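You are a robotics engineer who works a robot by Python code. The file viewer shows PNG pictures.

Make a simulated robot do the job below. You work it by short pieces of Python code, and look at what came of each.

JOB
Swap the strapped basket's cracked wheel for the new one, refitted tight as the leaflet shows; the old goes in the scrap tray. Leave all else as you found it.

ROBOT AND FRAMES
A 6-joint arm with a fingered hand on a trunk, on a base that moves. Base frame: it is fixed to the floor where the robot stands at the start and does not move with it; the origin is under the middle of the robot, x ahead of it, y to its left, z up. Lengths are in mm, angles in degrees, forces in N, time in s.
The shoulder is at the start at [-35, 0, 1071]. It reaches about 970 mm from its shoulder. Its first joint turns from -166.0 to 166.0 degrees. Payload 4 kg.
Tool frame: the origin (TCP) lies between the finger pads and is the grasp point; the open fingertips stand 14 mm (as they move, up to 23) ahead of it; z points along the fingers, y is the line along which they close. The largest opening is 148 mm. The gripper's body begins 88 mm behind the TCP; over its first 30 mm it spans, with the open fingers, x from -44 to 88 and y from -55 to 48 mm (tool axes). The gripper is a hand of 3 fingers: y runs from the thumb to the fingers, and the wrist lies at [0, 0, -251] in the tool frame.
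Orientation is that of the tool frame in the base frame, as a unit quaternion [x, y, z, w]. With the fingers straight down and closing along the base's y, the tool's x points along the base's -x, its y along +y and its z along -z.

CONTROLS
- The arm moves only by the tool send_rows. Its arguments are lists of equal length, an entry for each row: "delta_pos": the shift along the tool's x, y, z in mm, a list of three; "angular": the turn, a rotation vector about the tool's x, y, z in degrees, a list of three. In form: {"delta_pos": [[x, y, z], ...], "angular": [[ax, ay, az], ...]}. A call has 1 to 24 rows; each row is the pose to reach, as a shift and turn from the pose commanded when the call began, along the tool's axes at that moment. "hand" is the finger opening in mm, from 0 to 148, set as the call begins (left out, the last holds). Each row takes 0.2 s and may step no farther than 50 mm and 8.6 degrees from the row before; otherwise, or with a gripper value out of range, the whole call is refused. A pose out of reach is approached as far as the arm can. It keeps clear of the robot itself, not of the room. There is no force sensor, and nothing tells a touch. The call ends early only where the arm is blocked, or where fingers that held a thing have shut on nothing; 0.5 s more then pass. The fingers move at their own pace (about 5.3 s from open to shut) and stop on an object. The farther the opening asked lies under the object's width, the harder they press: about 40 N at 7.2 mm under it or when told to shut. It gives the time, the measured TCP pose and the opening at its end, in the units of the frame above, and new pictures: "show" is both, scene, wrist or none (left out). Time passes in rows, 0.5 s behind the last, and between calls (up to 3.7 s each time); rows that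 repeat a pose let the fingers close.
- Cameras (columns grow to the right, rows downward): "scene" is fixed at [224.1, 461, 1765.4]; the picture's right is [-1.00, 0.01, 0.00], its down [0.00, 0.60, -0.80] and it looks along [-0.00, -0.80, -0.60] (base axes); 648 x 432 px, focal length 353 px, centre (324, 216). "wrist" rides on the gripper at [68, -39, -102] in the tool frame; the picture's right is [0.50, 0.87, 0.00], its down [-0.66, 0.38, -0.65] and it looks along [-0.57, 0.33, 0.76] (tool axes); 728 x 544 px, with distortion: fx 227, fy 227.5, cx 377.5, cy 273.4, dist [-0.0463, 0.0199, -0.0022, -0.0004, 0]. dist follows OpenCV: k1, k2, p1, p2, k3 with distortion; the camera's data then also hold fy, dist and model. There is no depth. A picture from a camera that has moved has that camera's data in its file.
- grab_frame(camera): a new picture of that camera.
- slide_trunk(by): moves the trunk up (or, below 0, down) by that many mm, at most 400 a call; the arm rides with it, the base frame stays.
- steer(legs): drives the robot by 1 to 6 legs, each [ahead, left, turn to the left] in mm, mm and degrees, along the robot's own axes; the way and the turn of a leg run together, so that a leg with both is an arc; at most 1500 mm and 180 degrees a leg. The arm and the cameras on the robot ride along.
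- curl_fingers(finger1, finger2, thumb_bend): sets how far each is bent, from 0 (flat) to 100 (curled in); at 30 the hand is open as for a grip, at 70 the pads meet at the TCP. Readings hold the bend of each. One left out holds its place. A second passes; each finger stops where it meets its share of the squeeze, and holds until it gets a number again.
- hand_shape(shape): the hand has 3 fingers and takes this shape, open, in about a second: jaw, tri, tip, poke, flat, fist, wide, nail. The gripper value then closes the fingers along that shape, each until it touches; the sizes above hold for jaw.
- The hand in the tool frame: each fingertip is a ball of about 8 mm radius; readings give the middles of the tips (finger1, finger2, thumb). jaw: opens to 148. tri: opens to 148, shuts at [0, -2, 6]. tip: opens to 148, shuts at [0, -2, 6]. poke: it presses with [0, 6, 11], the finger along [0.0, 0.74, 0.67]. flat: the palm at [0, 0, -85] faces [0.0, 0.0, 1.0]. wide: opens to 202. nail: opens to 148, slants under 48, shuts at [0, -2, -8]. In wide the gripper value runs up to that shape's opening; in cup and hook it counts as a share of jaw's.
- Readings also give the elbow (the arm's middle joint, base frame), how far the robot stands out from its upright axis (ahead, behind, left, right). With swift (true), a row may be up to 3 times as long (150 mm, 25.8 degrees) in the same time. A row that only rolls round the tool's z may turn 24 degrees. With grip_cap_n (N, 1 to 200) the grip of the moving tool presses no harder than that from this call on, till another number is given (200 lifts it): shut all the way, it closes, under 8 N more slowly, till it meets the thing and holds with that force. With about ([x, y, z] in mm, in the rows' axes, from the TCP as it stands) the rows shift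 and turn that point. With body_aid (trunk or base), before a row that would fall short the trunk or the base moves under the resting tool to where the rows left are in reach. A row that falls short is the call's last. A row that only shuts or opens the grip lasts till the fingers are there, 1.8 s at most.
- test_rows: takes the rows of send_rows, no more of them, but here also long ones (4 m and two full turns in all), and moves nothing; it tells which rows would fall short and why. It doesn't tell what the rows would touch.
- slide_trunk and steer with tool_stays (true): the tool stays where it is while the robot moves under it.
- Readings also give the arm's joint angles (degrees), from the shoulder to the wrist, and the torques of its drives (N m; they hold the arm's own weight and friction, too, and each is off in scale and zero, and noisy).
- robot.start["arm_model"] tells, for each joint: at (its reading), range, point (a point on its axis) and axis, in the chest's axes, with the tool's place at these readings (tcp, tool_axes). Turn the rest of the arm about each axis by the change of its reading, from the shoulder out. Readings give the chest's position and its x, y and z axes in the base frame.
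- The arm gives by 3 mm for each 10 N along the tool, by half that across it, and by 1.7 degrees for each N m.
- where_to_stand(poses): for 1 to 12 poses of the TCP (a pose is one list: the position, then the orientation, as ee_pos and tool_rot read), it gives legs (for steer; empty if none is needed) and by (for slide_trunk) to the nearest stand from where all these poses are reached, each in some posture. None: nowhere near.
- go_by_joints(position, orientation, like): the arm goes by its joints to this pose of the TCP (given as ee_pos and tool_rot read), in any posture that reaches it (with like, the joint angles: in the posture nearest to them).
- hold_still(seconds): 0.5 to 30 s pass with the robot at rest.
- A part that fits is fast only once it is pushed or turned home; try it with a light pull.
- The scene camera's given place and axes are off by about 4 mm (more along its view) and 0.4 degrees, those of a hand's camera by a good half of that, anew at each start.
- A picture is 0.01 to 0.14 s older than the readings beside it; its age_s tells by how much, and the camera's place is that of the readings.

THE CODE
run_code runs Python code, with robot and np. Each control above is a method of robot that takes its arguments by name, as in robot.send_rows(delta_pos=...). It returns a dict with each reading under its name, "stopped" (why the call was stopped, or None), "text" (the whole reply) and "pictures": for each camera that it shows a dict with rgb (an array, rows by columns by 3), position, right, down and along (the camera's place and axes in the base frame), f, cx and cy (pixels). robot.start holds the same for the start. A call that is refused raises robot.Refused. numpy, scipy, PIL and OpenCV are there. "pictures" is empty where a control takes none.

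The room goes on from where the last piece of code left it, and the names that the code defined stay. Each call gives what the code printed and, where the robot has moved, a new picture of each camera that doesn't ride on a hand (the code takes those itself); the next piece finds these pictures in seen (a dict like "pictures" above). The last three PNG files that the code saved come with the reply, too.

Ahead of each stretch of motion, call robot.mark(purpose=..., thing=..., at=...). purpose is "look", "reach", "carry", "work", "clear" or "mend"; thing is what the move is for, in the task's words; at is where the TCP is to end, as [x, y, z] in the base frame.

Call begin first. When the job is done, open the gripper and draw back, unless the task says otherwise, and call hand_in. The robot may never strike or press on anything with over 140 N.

Request:
begin()

```text
The code runs in /workdir/runs/start0.
time_s: 0.0
ee_pos: [214.6, -349.5, 1057.3]
tool_rot: [0.0, 1.0, 0.0, 0.0]
grip_width: 147.9
shape: jaw
bend: [30.0, 30.0, 30.0]
fingertips: [[71.1, 40.8, 6.3], [-71.2, 41.0, 6.5], [-0.1, -82.4, 5.2]]
joint angles: [59.7, 5.2, 0.0, 106.8, 9.4, 63.4, -153.6]
joint torques: [0.88, -15.71, 0.38, -9.09, -0.09, -0.48, 0.16]
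elbow: [61.4, -60.6, 1429.4]
trunk travel left (down, up): [-223.0, 93.0]
robot x, y, heading: [-0.1, 0.1, -0.0]
stands out: [297.0, 303.0, 359.0, 442.0]
chest position: [-64.7, -0.6, 1076.1]
chest axes: [[0.9856, 0.0, -0.1694], [0.0, 1.0, 0.0], [0.1694, 0.0, 0.9856]]
at 0 s; pictures: scene
```

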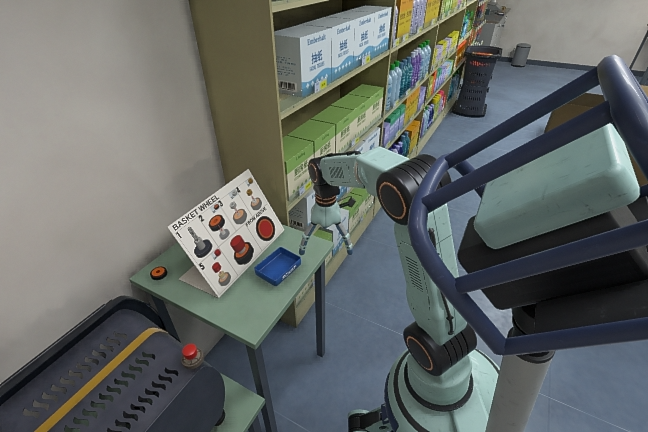

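```python
import numpy as np, cv2
from PIL import Image
print(robot.start.keys())
print(robot.start['text'])
print(robot.start['arm_model'])
r=robot.grab_frame(camera='scene')
p=r['pictures']['scene']
print({k:v for k,v in p.items() if k!='rgb'})
Image.fromarray(p['rgb']).resize((1944,1296),Image.LANCZOS).save('s.png')
Image.fromarray(p['rgb'][160:310,150:310]).resize((1280,1200),Image.LANCZOS).save('s2.png')
r=robot.grab_frame(camera='wrist')
w=r['pictures']['wrist']
print({k:v for k,v in w.items() if k!='rgb'})
Image.fromarray(w['rgb']).resize((1456,1088),Image.LANCZOS).save('w.png')
```

```text
dict_keys(['stopped', 'text', 'time_s', 'ee_pos', 'tool_rot', 'grip_width', 'shape', 'bend', 'fingertips', 'joint angles', 'joint torques', 'elbow', 'trunk travel left (down, up)', 'robot x, y, heading', 'stands out', 'chest position', 'chest axes', 'pictures', 'arm_model'])
time_s: 0.0
ee_pos: [214.6, -349.5, 1057.3]
tool_rot: [0.0, 1.0, 0.0, 0.0]
grip_width: 147.9
shape: jaw
bend: [30.0, 30.0, 30.0]
fingertips: [[71.1, 40.8, 6.3], [-71.2, 41.0, 6.5], [-0.1, -82.4, 5.2]]
joint angles: [59.7, 5.2, 0.0, 106.8, 9.4, 63.4, -153.6]
joint torques: [0.88, -15.71, 0.38, -9.09, -0.09, -0.48, 0.16]
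elbow: [61.4, -60.6, 1429.4]
trunk travel left (down, up): [-223.0, 93.0]
robot x, y, heading: [-0.1, 0.1, -0.0]
stands out: [297.0, 303.0, 359.0, 442.0]
chest position: [-64.7, -0.6, 1076.1]
chest axes: [[0.9856, 0.0, -0.1694], [0.0, 1.0, 0.0], [0.1694, 0.0, 0.9856]]
{'at': [59.66, 5.19, 0.0, 106.8, 9.42, 63.36, -153.55], 'range': [[-164.0, 164.0], [-84.0, 118.0], [0.0, 0.0], [2.0, 147.0], [-164.0, 164.0], [-115.0, 115.0], [-172.0, 172.0]], 'point': [[30.0, 0.0, -167.5], [30.0, 0.0, 0.0], [35.1, -8.8, 111.9], [66.2, -61.9, 369.4], [125.2, -162.7, 363.3], [235.3, -350.7, 275.3], [247.2, -350.8, 206.3]], 'axis': [[0.0, 0.0, -1.0], [0.863, 0.5051, 0.0], [0.0, 0.0, 0.0], [0.863, 0.5051, 0.0], [0.4684, -0.8003, -0.3744], [0.8824, 0.4454, 0.1518], [0.1695, 0.0, -0.9855]], 'slides': [False, False, False, False, False, False, False], 'tcp': [277.8, -350.8, 28.3], 'tool_axes': [[-0.9855, -0.0001, -0.1695], [-0.0001, 1.0, 0.0], [0.1695, 0.0, -0.9855]]}
{'position': array([ 224.1,  461. , 1765.4]), 'right': array([-1.    ,  0.0051,  0.    ]), 'down': array([ 0.0031,  0.6034, -0.7974]), 'along': array([-0.0041, -0.7974, -0.6034]), 'f': 352.6, 'cx': 324.0, 'cy': 216.0, 'age_s': 0.027}
{'position': array([ 146.2, -391.1, 1160.2]), 'right': array([-5.006e-01,  8.657e-01, -8.000e-04]), 'down': array([0.6546, 0.3791, 0.654 ]), 'along': array([ 0.5665,  0.3268, -0.7566]), 'f': 227.0, 'cx': 377.5, 'cy': 273.4, 'fy': 227.5, 'dist': array([-0.0463,  0.0199, -0.0022, -0.0004,  0.    ]), 'model': 'radial', 'age_s': 0.03}
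at 0 s; pictures: s.png, s2.png, w.png
```

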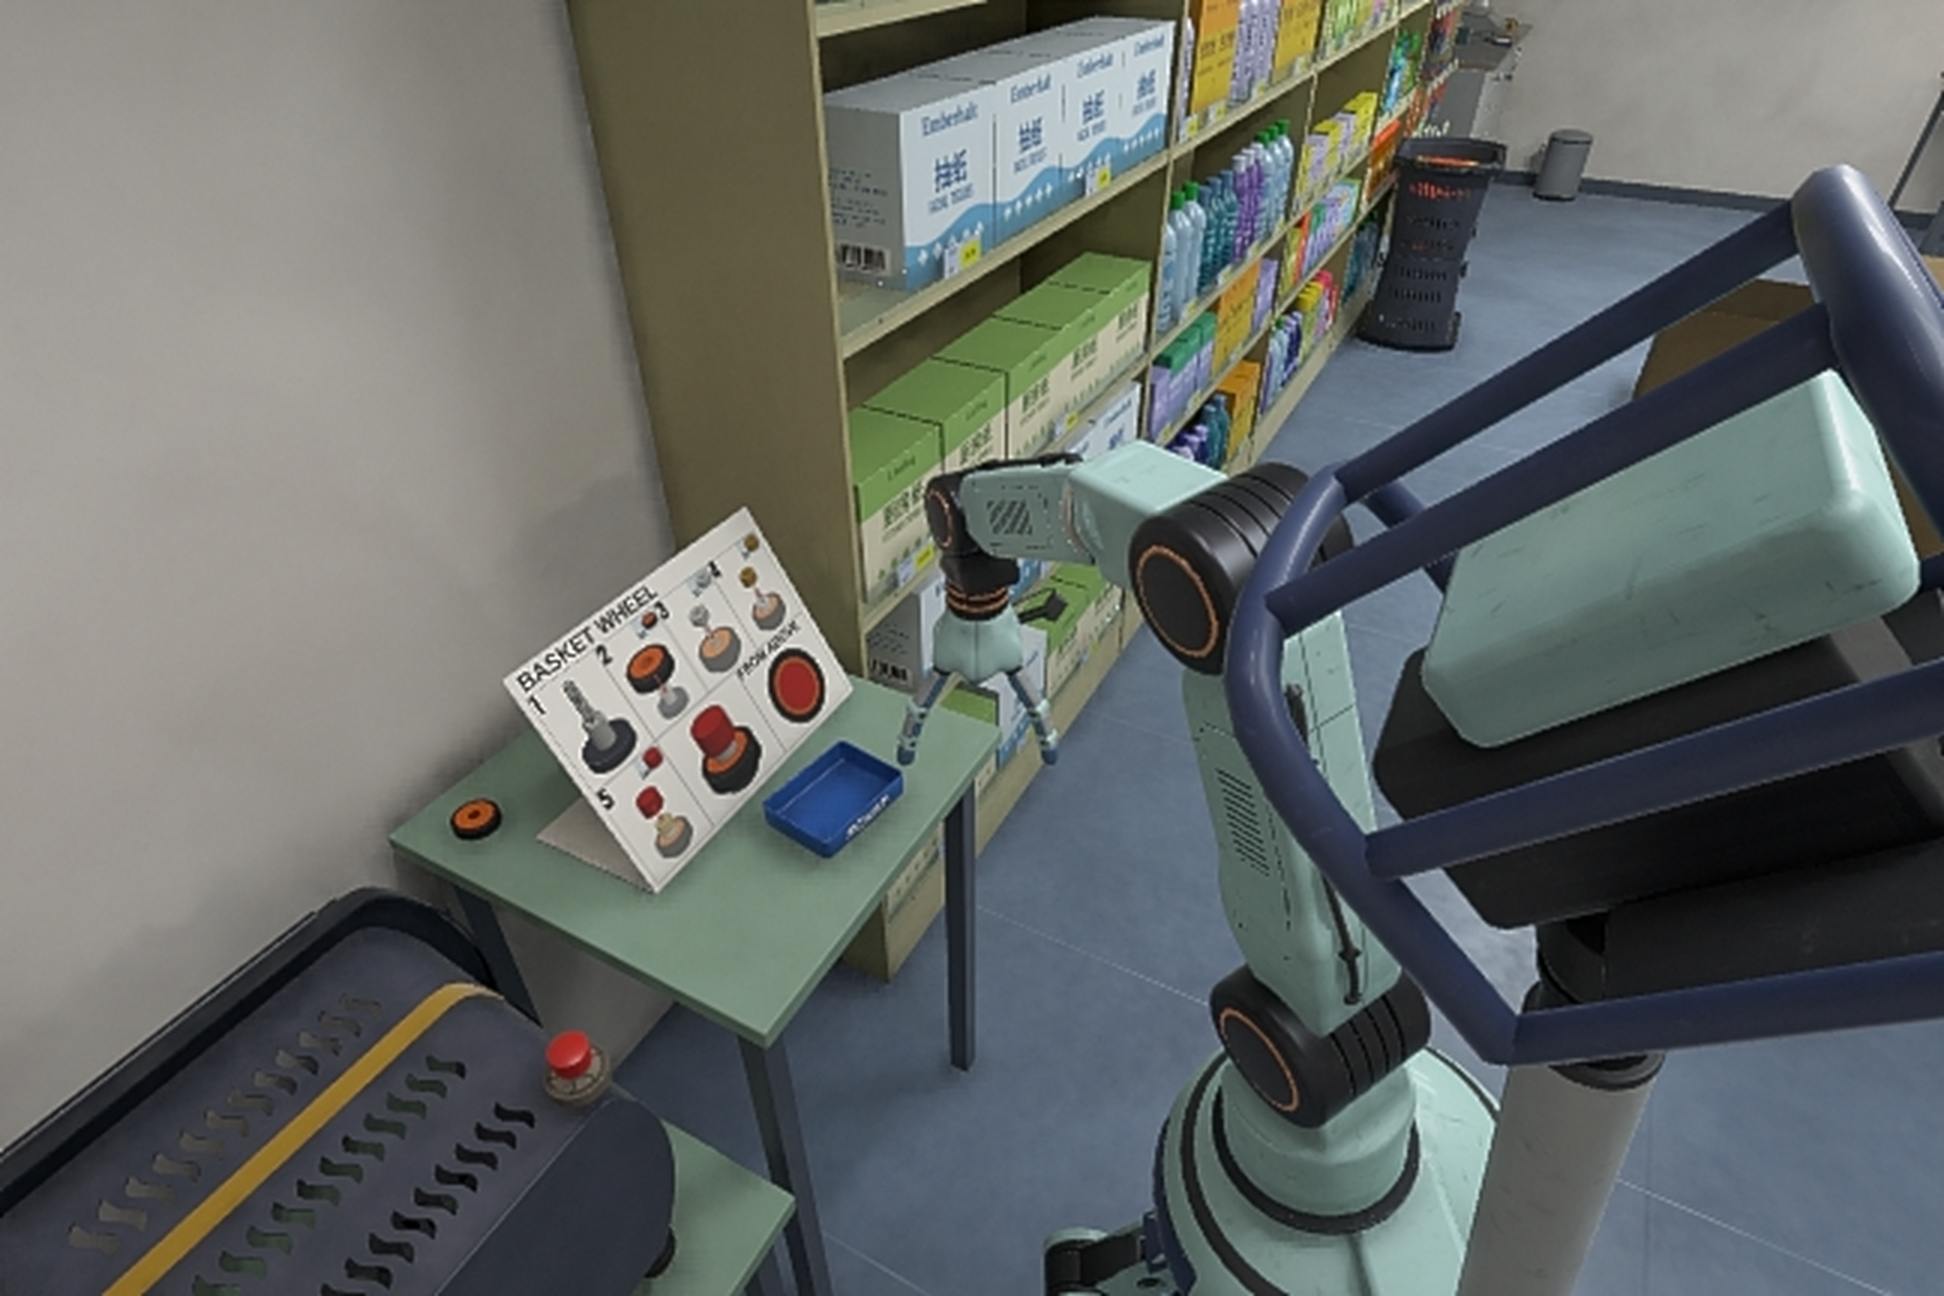

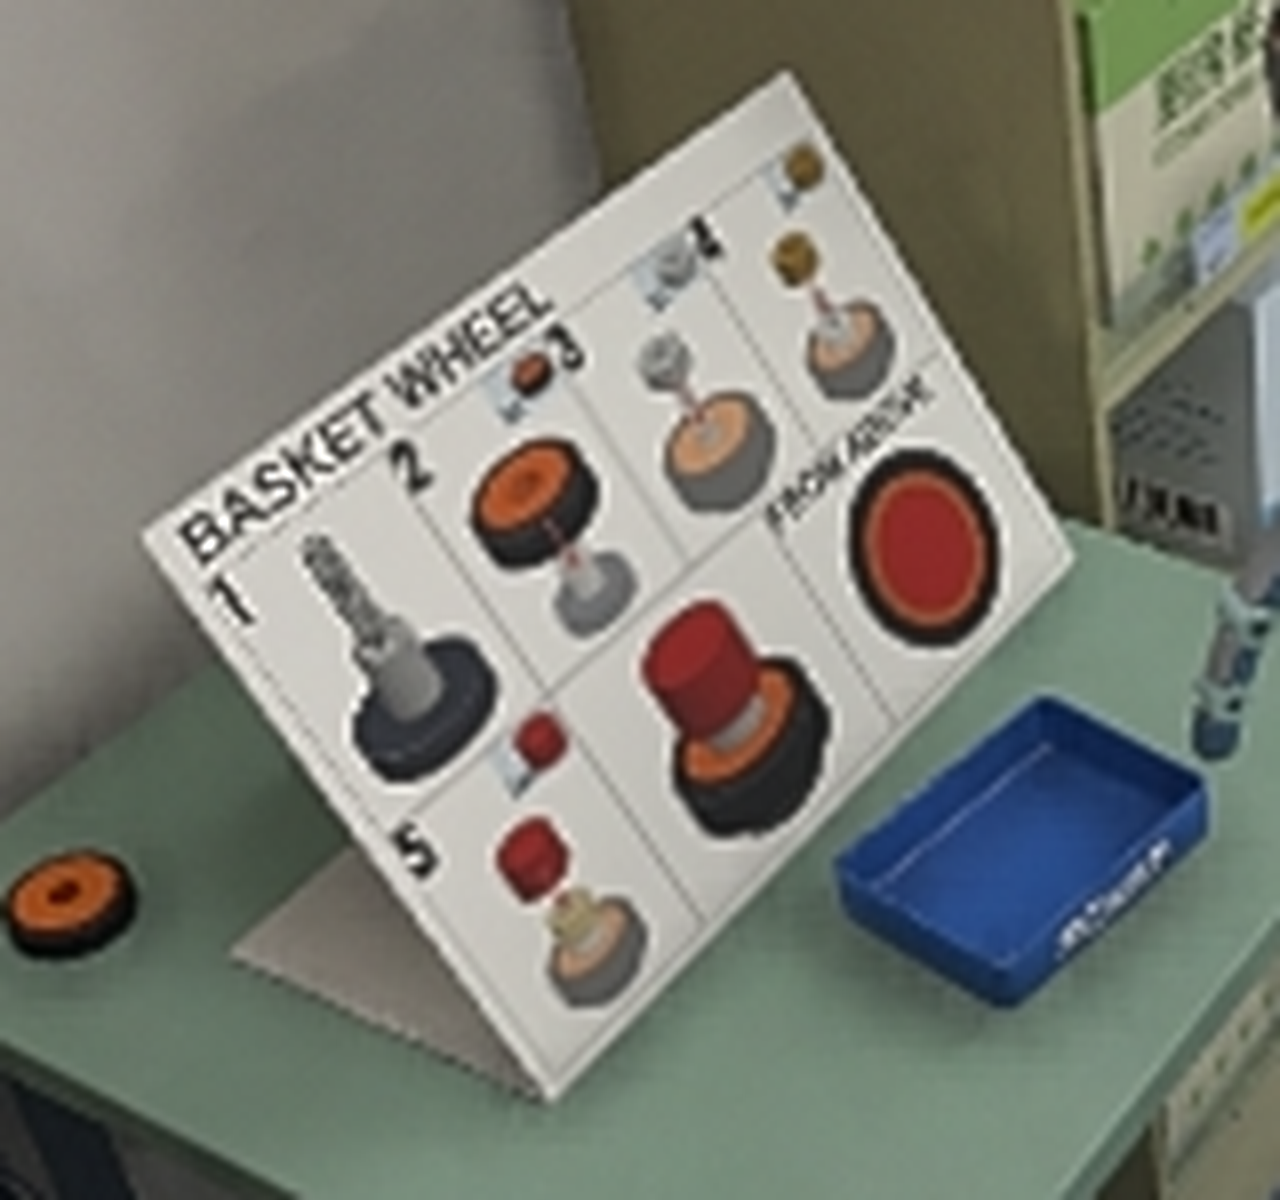

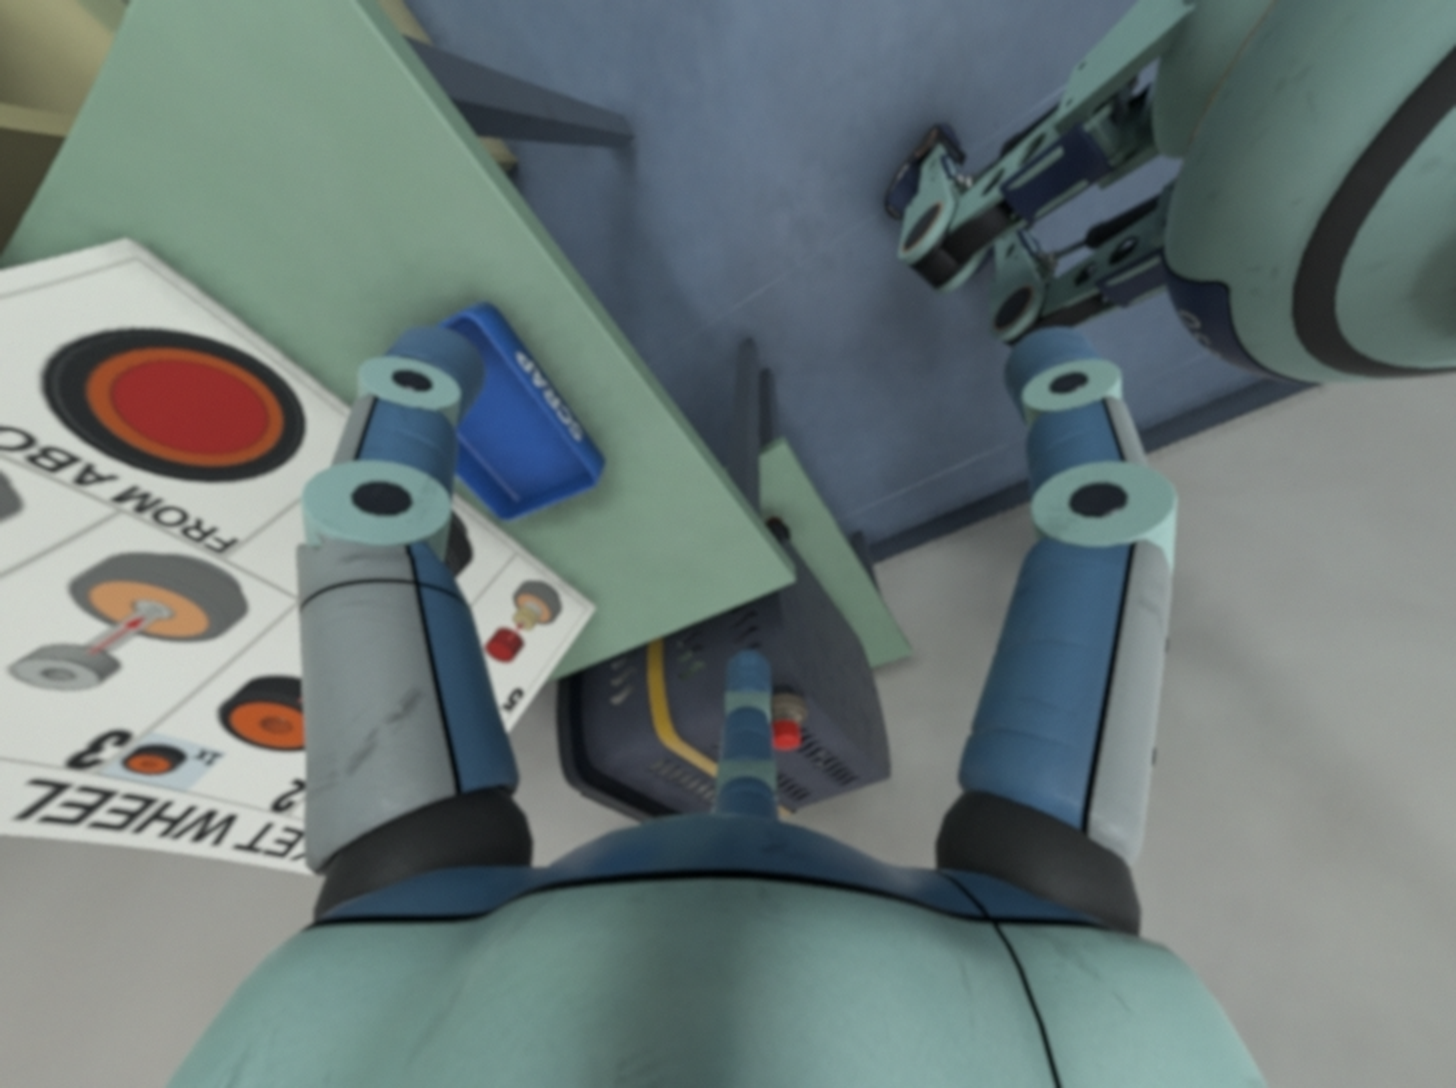

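```python
from scipy.spatial.transform import Rotation as Rot
def crop(p,x0,y0,x1,y1,name,s=None):
    a=p['rgb'] if isinstance(p,dict) else p
    if s is None: s=max(1,int(1100/max(x1-x0,y1-y0)))
    im=Image.fromarray(np.clip(a[y0:y1,x0:x1],0,255).astype(np.uint8)).resize(((x1-x0)*s,(y1-y0)*s),Image.BICUBIC)
    im.save(name); print(name,'origin',x0,y0,'scale',s)
def avg(cam,n=8):
    ps=[robot.grab_frame(camera=cam)['pictures'][cam] for i in range(n)]
    q=dict(ps[0]); q['rgb']=np.mean([x['rgb'].astype(float) for x in ps],0)
    return q
def ray(p,u,v):
    if 'dist' in p:
        K=np.array([[p['f'],0,p['cx']],[0,p['fy'],p['cy']],[0,0,1]])
        x,y=cv2.undistortPointsIter(np.array([[[u,v]]],float),K,np.array(p['dist']),None,None,(3,100,1e-9))[0,0]
    else: x,y=(u-p['cx'])/p['f'],(v-p['cy'])/p['f']
    d=x*p['right']+y*p['down']+p['along']
    return p['position'],d/np.linalg.norm(d)
def proj(p,P):
    P=np.atleast_2d(np.array(P,float))-p['position']
    c=np.stack([P@p['right'],P@p['down'],P@p['along']],1)
    if 'dist' in p:
        K=np.array([[p['f'],0,p['cx']],[0,p['fy'],p['cy']],[0,0,1]])
        return cv2.projectPoints(c,np.zeros(3),np.zeros(3),K,np.array(p['dist']))[0][:,0]
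    return np.stack([p['cx']+p['f']*c[:,0]/c[:,2],p['cy']+p['f']*c[:,1]/c[:,2]],1)
def atz(p,u,v,z):
    o,d=ray(p,u,v); return o+d*(z-o[2])/d[2]
def tri(*rs):
    A=np.zeros((3,3));b=np.zeros(3)
    for o,d in rs:
        M=np.eye(3)-np.outer(d,d);A+=M;b+=M@o
    P=np.linalg.solve(A,b)
    return P,[round(float(np.linalg.norm(np.cross(P-o,d))),1) for o,d in rs]
np.set_printoptions(precision=2,suppress=True)
S0=avg('scene');W0=avg('wrist')
print(robot.grab_frame(camera='scene')['text'])
crop(S0,165,330,220,385,'a.png',20)
crop(W0,365,330,420,385,'b.png',20)
crop(W0,0,220,310,440,'c.png',5)
```

```text
taken
a.png origin 165 330 scale 20
b.png origin 365 330 scale 20
c.png origin 0 220 scale 5
at 0 s; pictures: a.png, b.png, c.png
```

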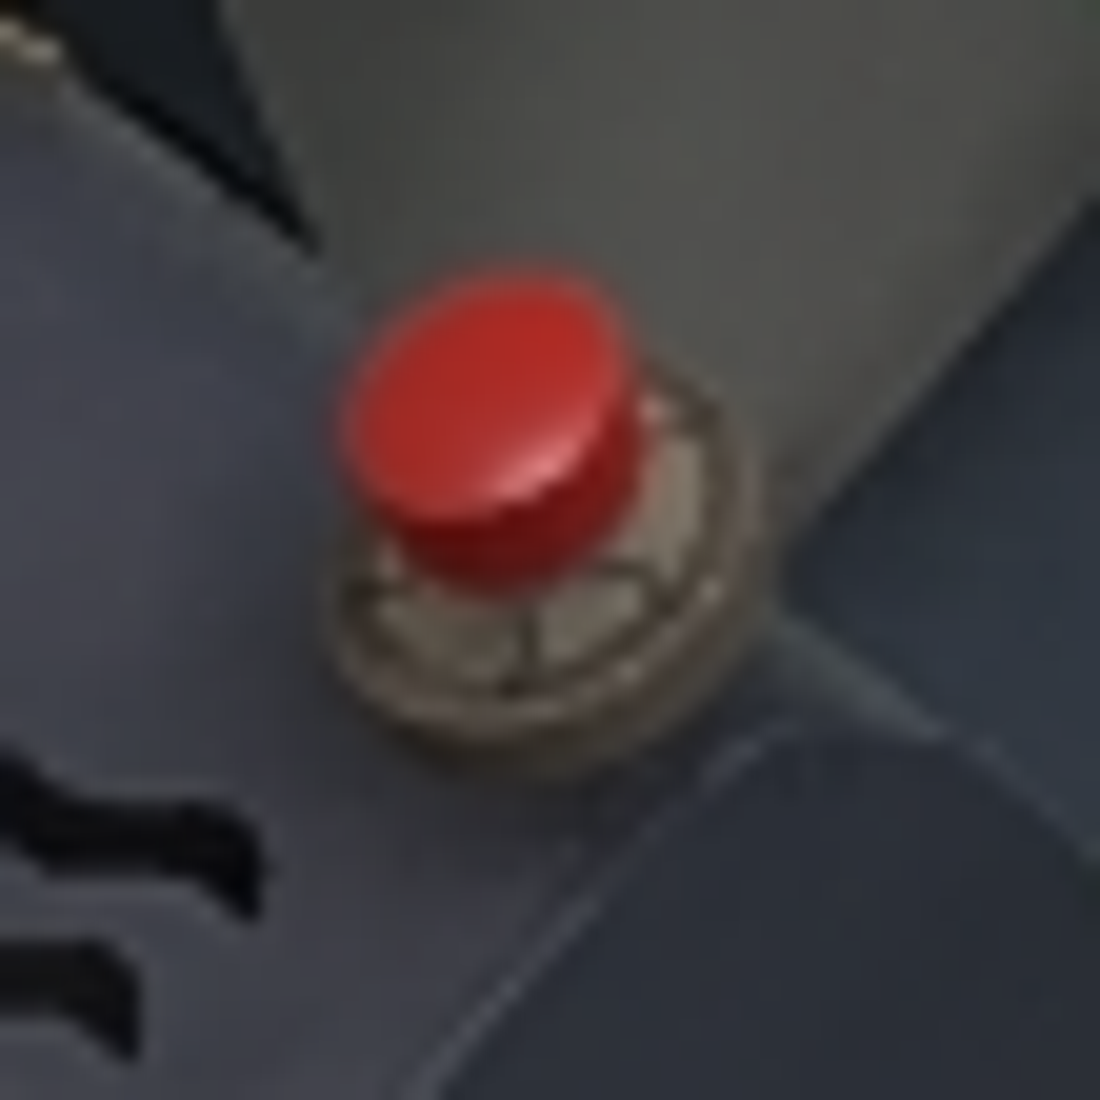

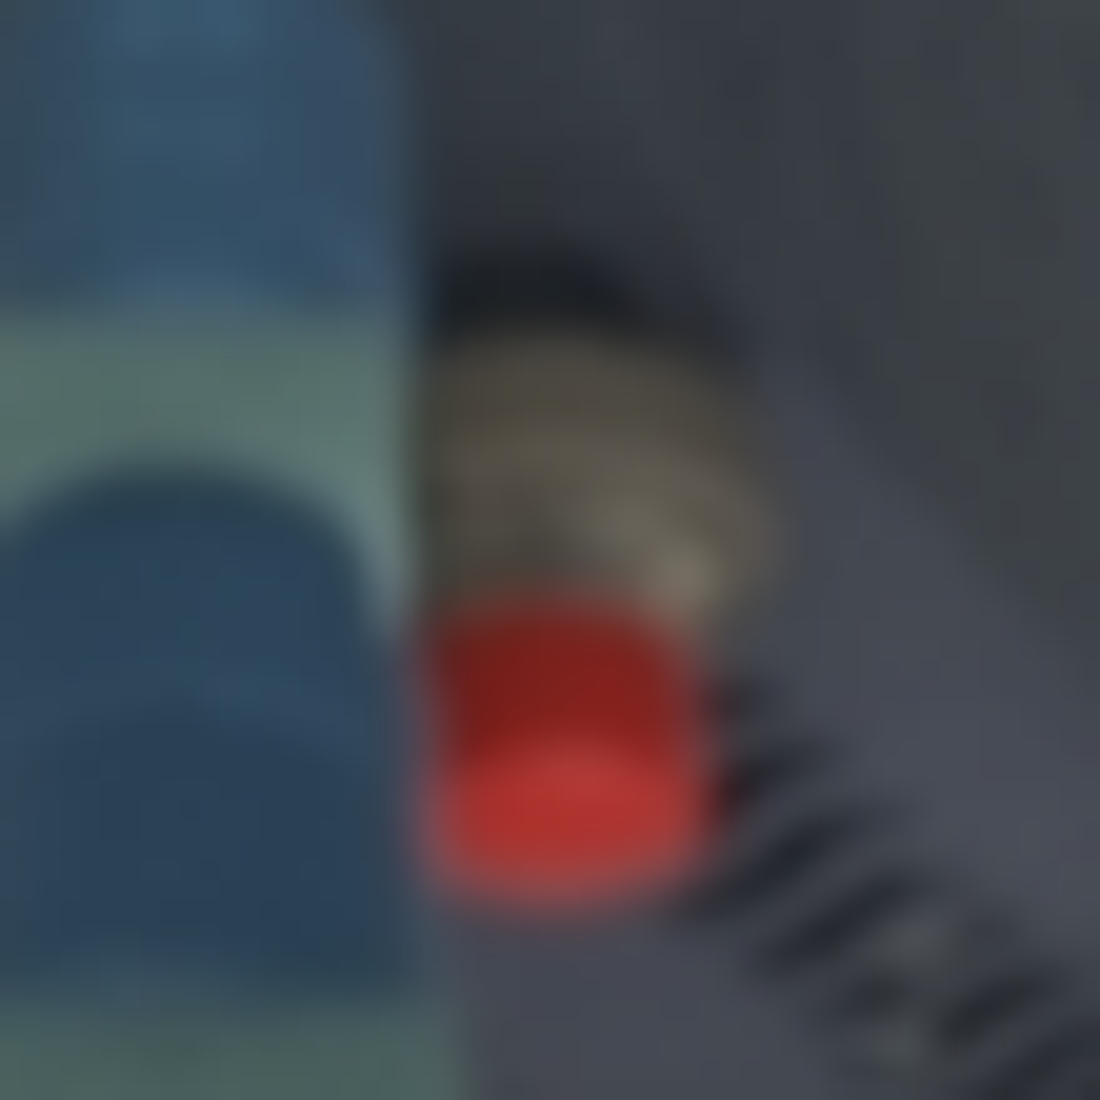

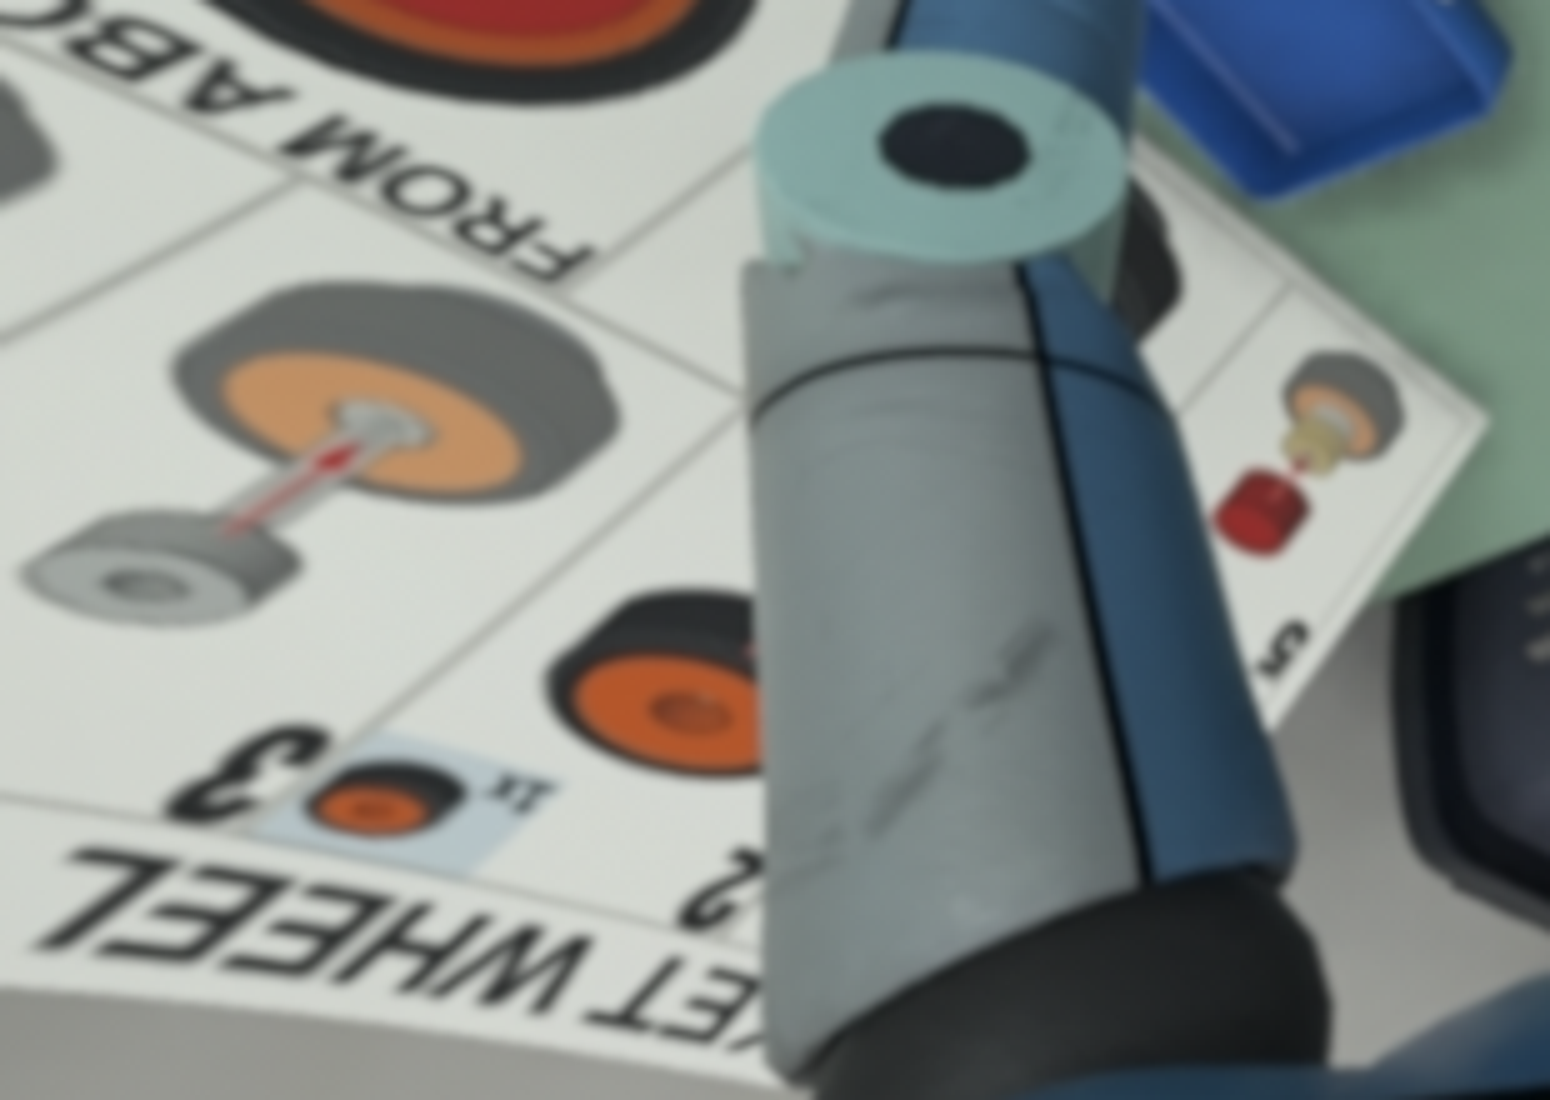

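```python
def cp(x0,y0,s,u,v): return (x0+u/s-0.5,y0+v/s-0.5)
print('cap top',tri(ray(S0,*cp(165,330,20,485,393)),ray(W0,*cp(365,330,20,565,830))))
print('table corner near',tri(ray(S0,*cp(0,0,3,767,1035)),ray(W0,*cp(0,0,2,792,578))))
print('leaflet corner',tri(ray(S0,*cp(0,0,3,656,893)),ray(W0,*cp(0,0,2,597,607))))
print('leaflet corner2',tri(ray(S0,*cp(0,0,3,853,689)),ray(W0,*cp(0,0,2,128,238))))
print('low table corner',tri(ray(S0,*cp(0,0,3,794,1198)),ray(W0,*cp(0,0,2,783,440))))
print('tray corner',tri(ray(S0,*cp(0,0,3,828,843)),ray(W0,*cp(0,0,2,598,485))))
crop(S0,120,220,340,360,'a.png',7)
crop(S0,0,280,280,432,'b.png',6)
crop(S0,140,255,180,290,'c.png',25)
```

```text
cap top (array([591.15, -88.56, 899.6 ]), [3.0, 3.0])
table corner near (array([ 437.31, -172.47,  790.45]), [3.9, 3.9])
leaflet corner (array([ 590.17, -351.71,  798.89]), [2.0, 2.0])
leaflet corner2 (array([ 393.48, -730.38,  795.05]), [2.0, 2.0])
low table corner (array([ 441.32, -166.66,  451.59]), [1.3, 1.3])
tray corner (array([ 394.38, -400.2 ,  831.42]), [4.1, 4.1])
a.png origin 120 220 scale 7
b.png origin 0 280 scale 6
c.png origin 140 255 scale 25
at 0 s; pictures: a.png, b.png, c.png
```

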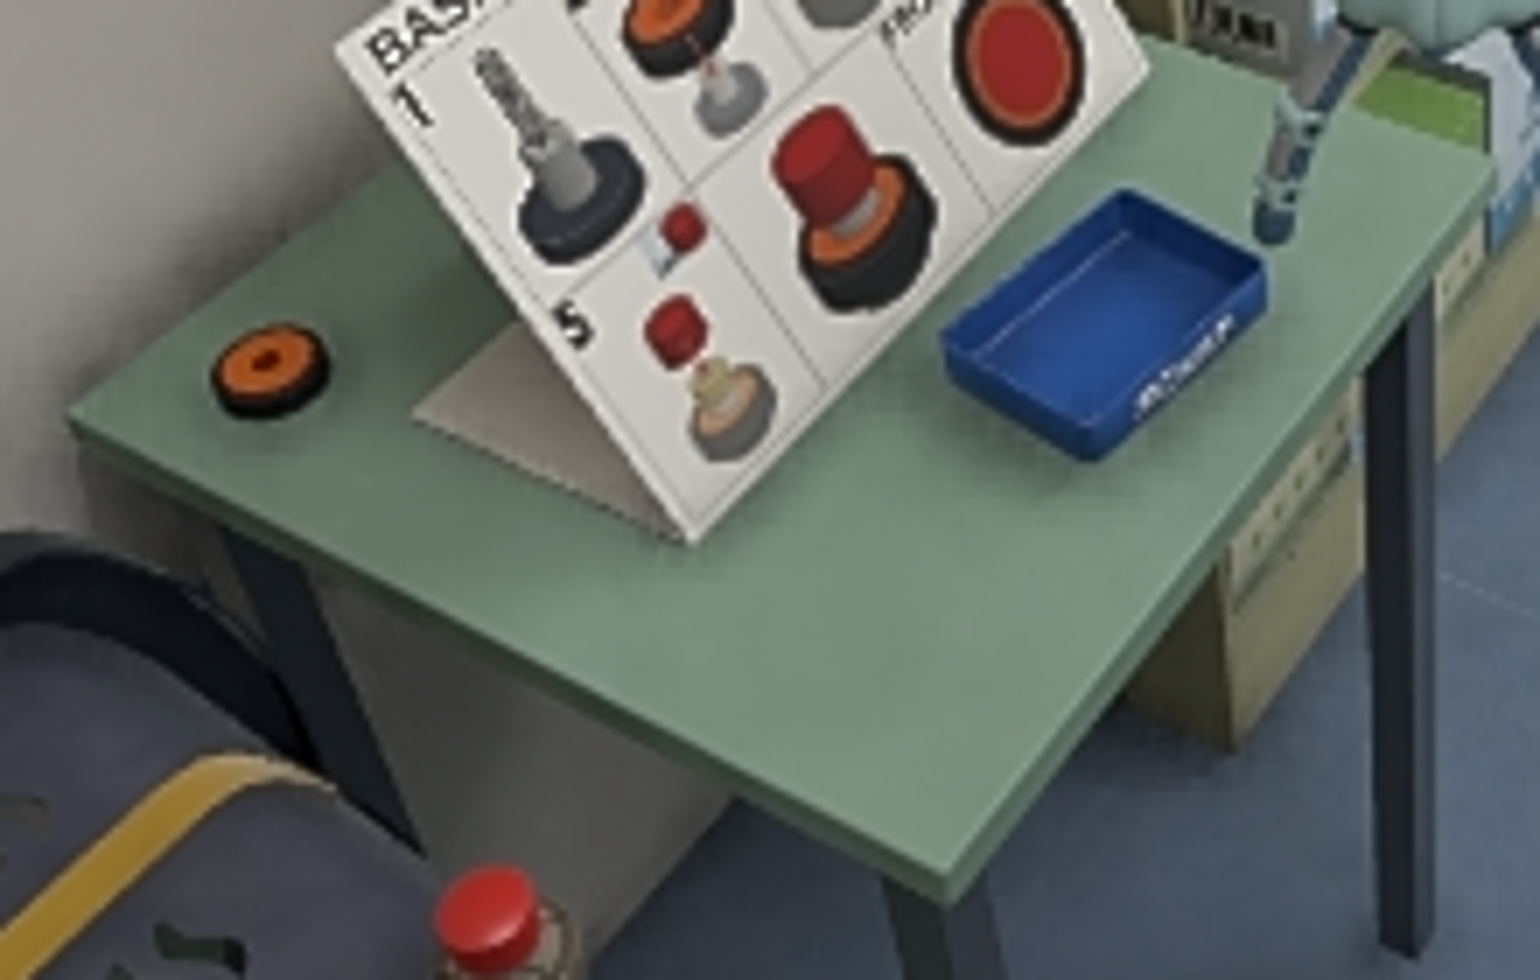

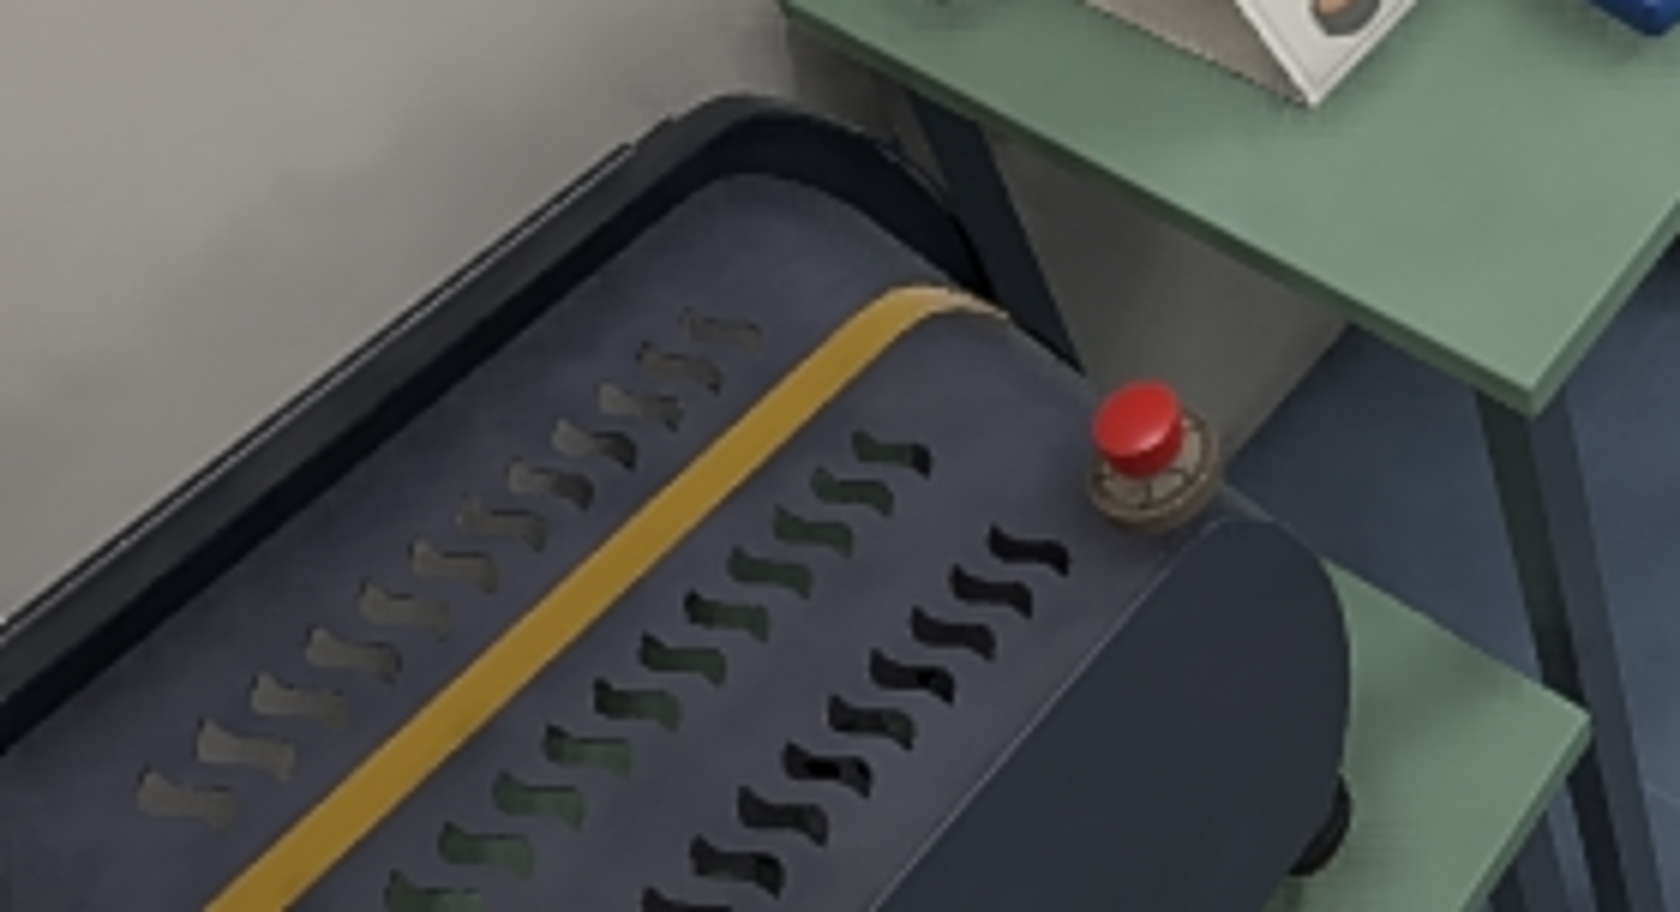

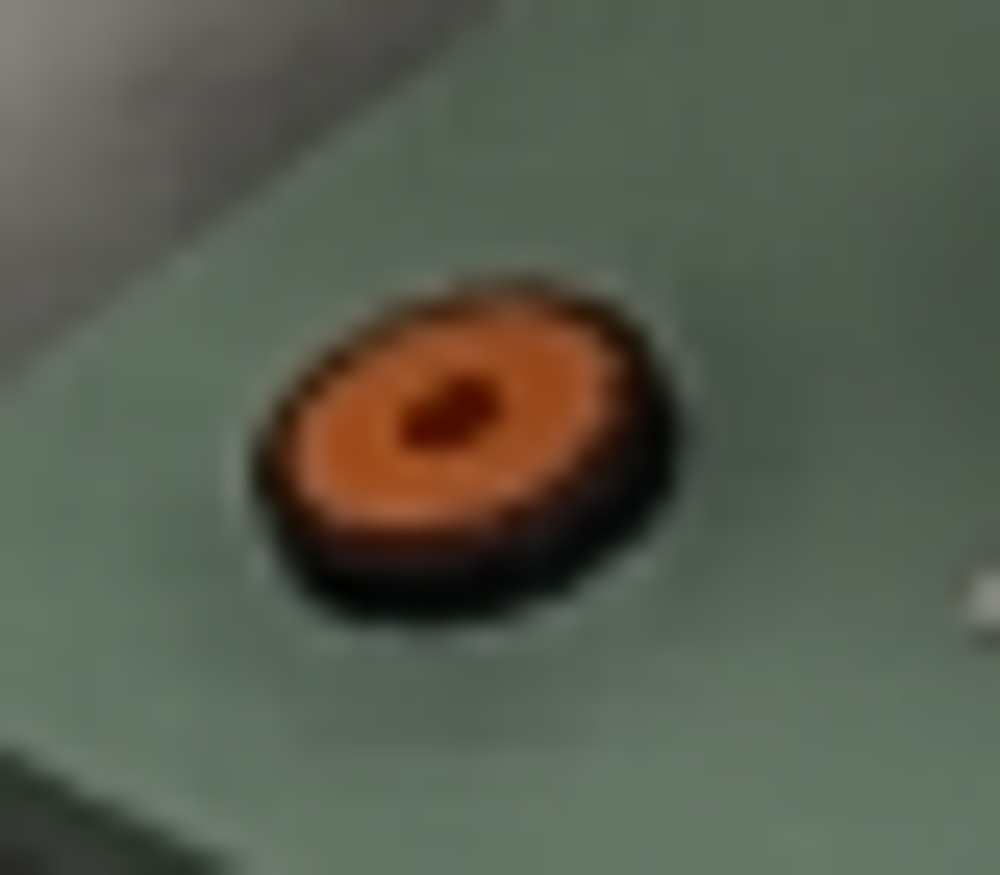

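```python
ZT=795
for n,(u,v) in dict(c_near=(945,872),c_wall=(68,412),c_far=(1495,162),leaf_back=(412,412),leaf_front=(692,545),leaf_front2=(1150,68),tray_b=(1090,462)).items():
    print(n,atz(S0,*cp(120,220,7,u,v),ZT))
for n,(u,v) in dict(t1=(1090,432),t2=(942,342),t3=(1125,188),t4=(1268,262)).items():
    print(n,atz(S0,*cp(120,220,7,u,v),ZT+35))
print('new wheel',atz(S0,*cp(140,255,25,452,412),ZT+22))
for uv in [(255,470),(680,420)]: print(atz(S0,*cp(140,255,25,*uv),ZT+12))
for uv in [(340,430),(630,350),(530,268),(440,520)]: print('cap',atz(S0,*cp(165,330,20,*uv),900))
for uv in [(325,610),(760,490),(480,735)]: print('wheel',atz(S0,*cp(165,330,20,*uv),855))
# leaflet top corners: in the vertical plane of the side
A=atz(S0,*cp(120,220,7,412,412),ZT);B=atz(S0,*cp(120,220,7,692,545),ZT)
n=np.cross(B-A,[0,0,1]);o,d=ray(S0,*cp(120,220,7,335,45));print('leaf top',o+d*((A-o)@n)/(d@n))
def Rz(yaw): return Rot.from_euler('z',yaw,degrees=True)*Rot.from_quat([0,1,0,0])
for P in ([591,-89,900],[591,-89,1000],[847,-400,810],[847,-400,900],[380,-510,850]):
    print(P,robot.where_to_stand(poses=[P+[0,1,0,0]])['text'])
```

```text
c_near [ 435.05 -168.42  795.  ]
c_wall [ 939.59 -443.03  795.  ]
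c_far [ 180.83 -638.11  795.  ]
leaf_back [ 757.91 -442.1   795.  ]
leaf_front [ 589.18 -352.04  795.  ]
leaf_front2 [ 392.76 -727.12  795.  ]
tray_b [ 396.18 -405.54  795.  ]
t1 [ 392.07 -394.2   830.  ]
t2 [ 476.39 -457.56  830.  ]
t3 [ 391.6  -577.44  830.  ]
t4 [ 308.11 -517.06  830.  ]
new wheel [ 834.48 -458.71  817.  ]
[ 865.75 -456.71  807.  ]
[ 806.28 -466.59  807.  ]
cap [606.21 -80.35 900.  ]
cap [570.46 -92.18 900.  ]
cap [ 587.81 -104.83  900.  ]
cap [588.66 -67.03 900.  ]
wheel [619.43 -80.94 855.  ]
wheel [563.9  -98.87 855.  ]
wheel [592.35 -62.39 855.  ]
leaf top [ 720.99 -422.4  1059.01]
[591, -89, 900] legs: [[75.0, 0.0, 0.0]]
by: 0.0
[591, -89, 1000] legs: [[75.0, -75.0, 0.0]]
by: 0.0
[847, -400, 810] legs: None
by: None
[847, -400, 900] legs: None
by: None
[380, -510, 850] legs: [[75.0, -75.0, 0.0]]
by: 0.0
at 0 s; pictures: scene
```

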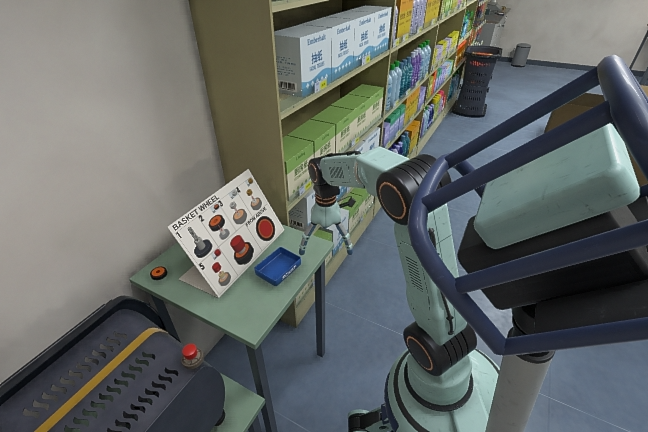

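```python
U=np.array([0.878,-0.478,0]);U/=np.linalg.norm(U);V=np.array([U[1],-U[0],0])
def pose(P,yaw=0,tilt=0,tdir=U):
    ax=np.cross([0,0,-1],tdir)
    R=Rot.from_rotvec(np.radians(tilt)*ax/np.linalg.norm(ax))*Rz(yaw)
    return [float(x) for x in P]+[float(x) for x in R.as_quat()]
for tilt in (0,5,10,15,20,30,40):
    for yaw in (0,-120):
        print(tilt,yaw,robot.where_to_stand(poses=[pose([834,-459,815],yaw,tilt)])['text'].replace('\n',' '))
for d in (0,50,100,150,200,250):
    print(d,robot.where_to_stand(poses=[pose(np.array([834,-459,815])-d*U,0,0)])['text'].replace('\n',' '))
print('free floor',robot.where_to_stand(poses=[pose([-500,-1000,815],0,0)])['text'].replace('\n',' '))
crop(S0,330,330,520,432,'a.png',8)
crop(W0,400,0,728,230,'b.png',4)
```

```text
0 0 legs: None by: None
0 -120 legs: None by: None
5 0 legs: None by: None
5 -120 legs: None by: None
10 0 legs: [[150.0, -300.0, 0.0], [0.0, 0.0, 30.0]] by: 0.0
10 -120 legs: [[150.0, -300.0, 0.0], [0.0, 0.0, 30.0]] by: 0.0
15 0 legs: [[150.0, -300.0, 0.0]] by: 0.0
15 -120 legs: [[150.0, -300.0, 0.0]] by: 0.0
20 0 legs: [[150.0, -300.0, 0.0]] by: 0.0
20 -120 legs: [[150.0, -300.0, 0.0]] by: 0.0
30 0 legs: [[150.0, -300.0, 0.0]] by: 0.0
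30 -120 legs: [[150.0, -300.0, 0.0]] by: 0.0
40 0 legs: [[150.0, -300.0, 0.0]] by: 0.0
40 -120 legs: [[150.0, -300.0, 0.0]] by: 0.0
0 legs: None by: None
50 legs: [[150.0, -300.0, 0.0], [0.0, 0.0, 15.0]] by: 0.0
100 legs: [[150.0, -300.0, 0.0]] by: 0.0
150 legs: [[150.0, -300.0, 0.0]] by: 0.0
200 legs: [[150.0, -150.0, 0.0]] by: 0.0
250 legs: [[150.0, -75.0, 0.0]] by: 0.0
free floor legs: [[-300.0, -450.0, 0.0]] by: 0.0
a.png origin 330 330 scale 8
b.png origin 400 0 scale 4
at 0 s; pictures: scene, a.png, b.png
```

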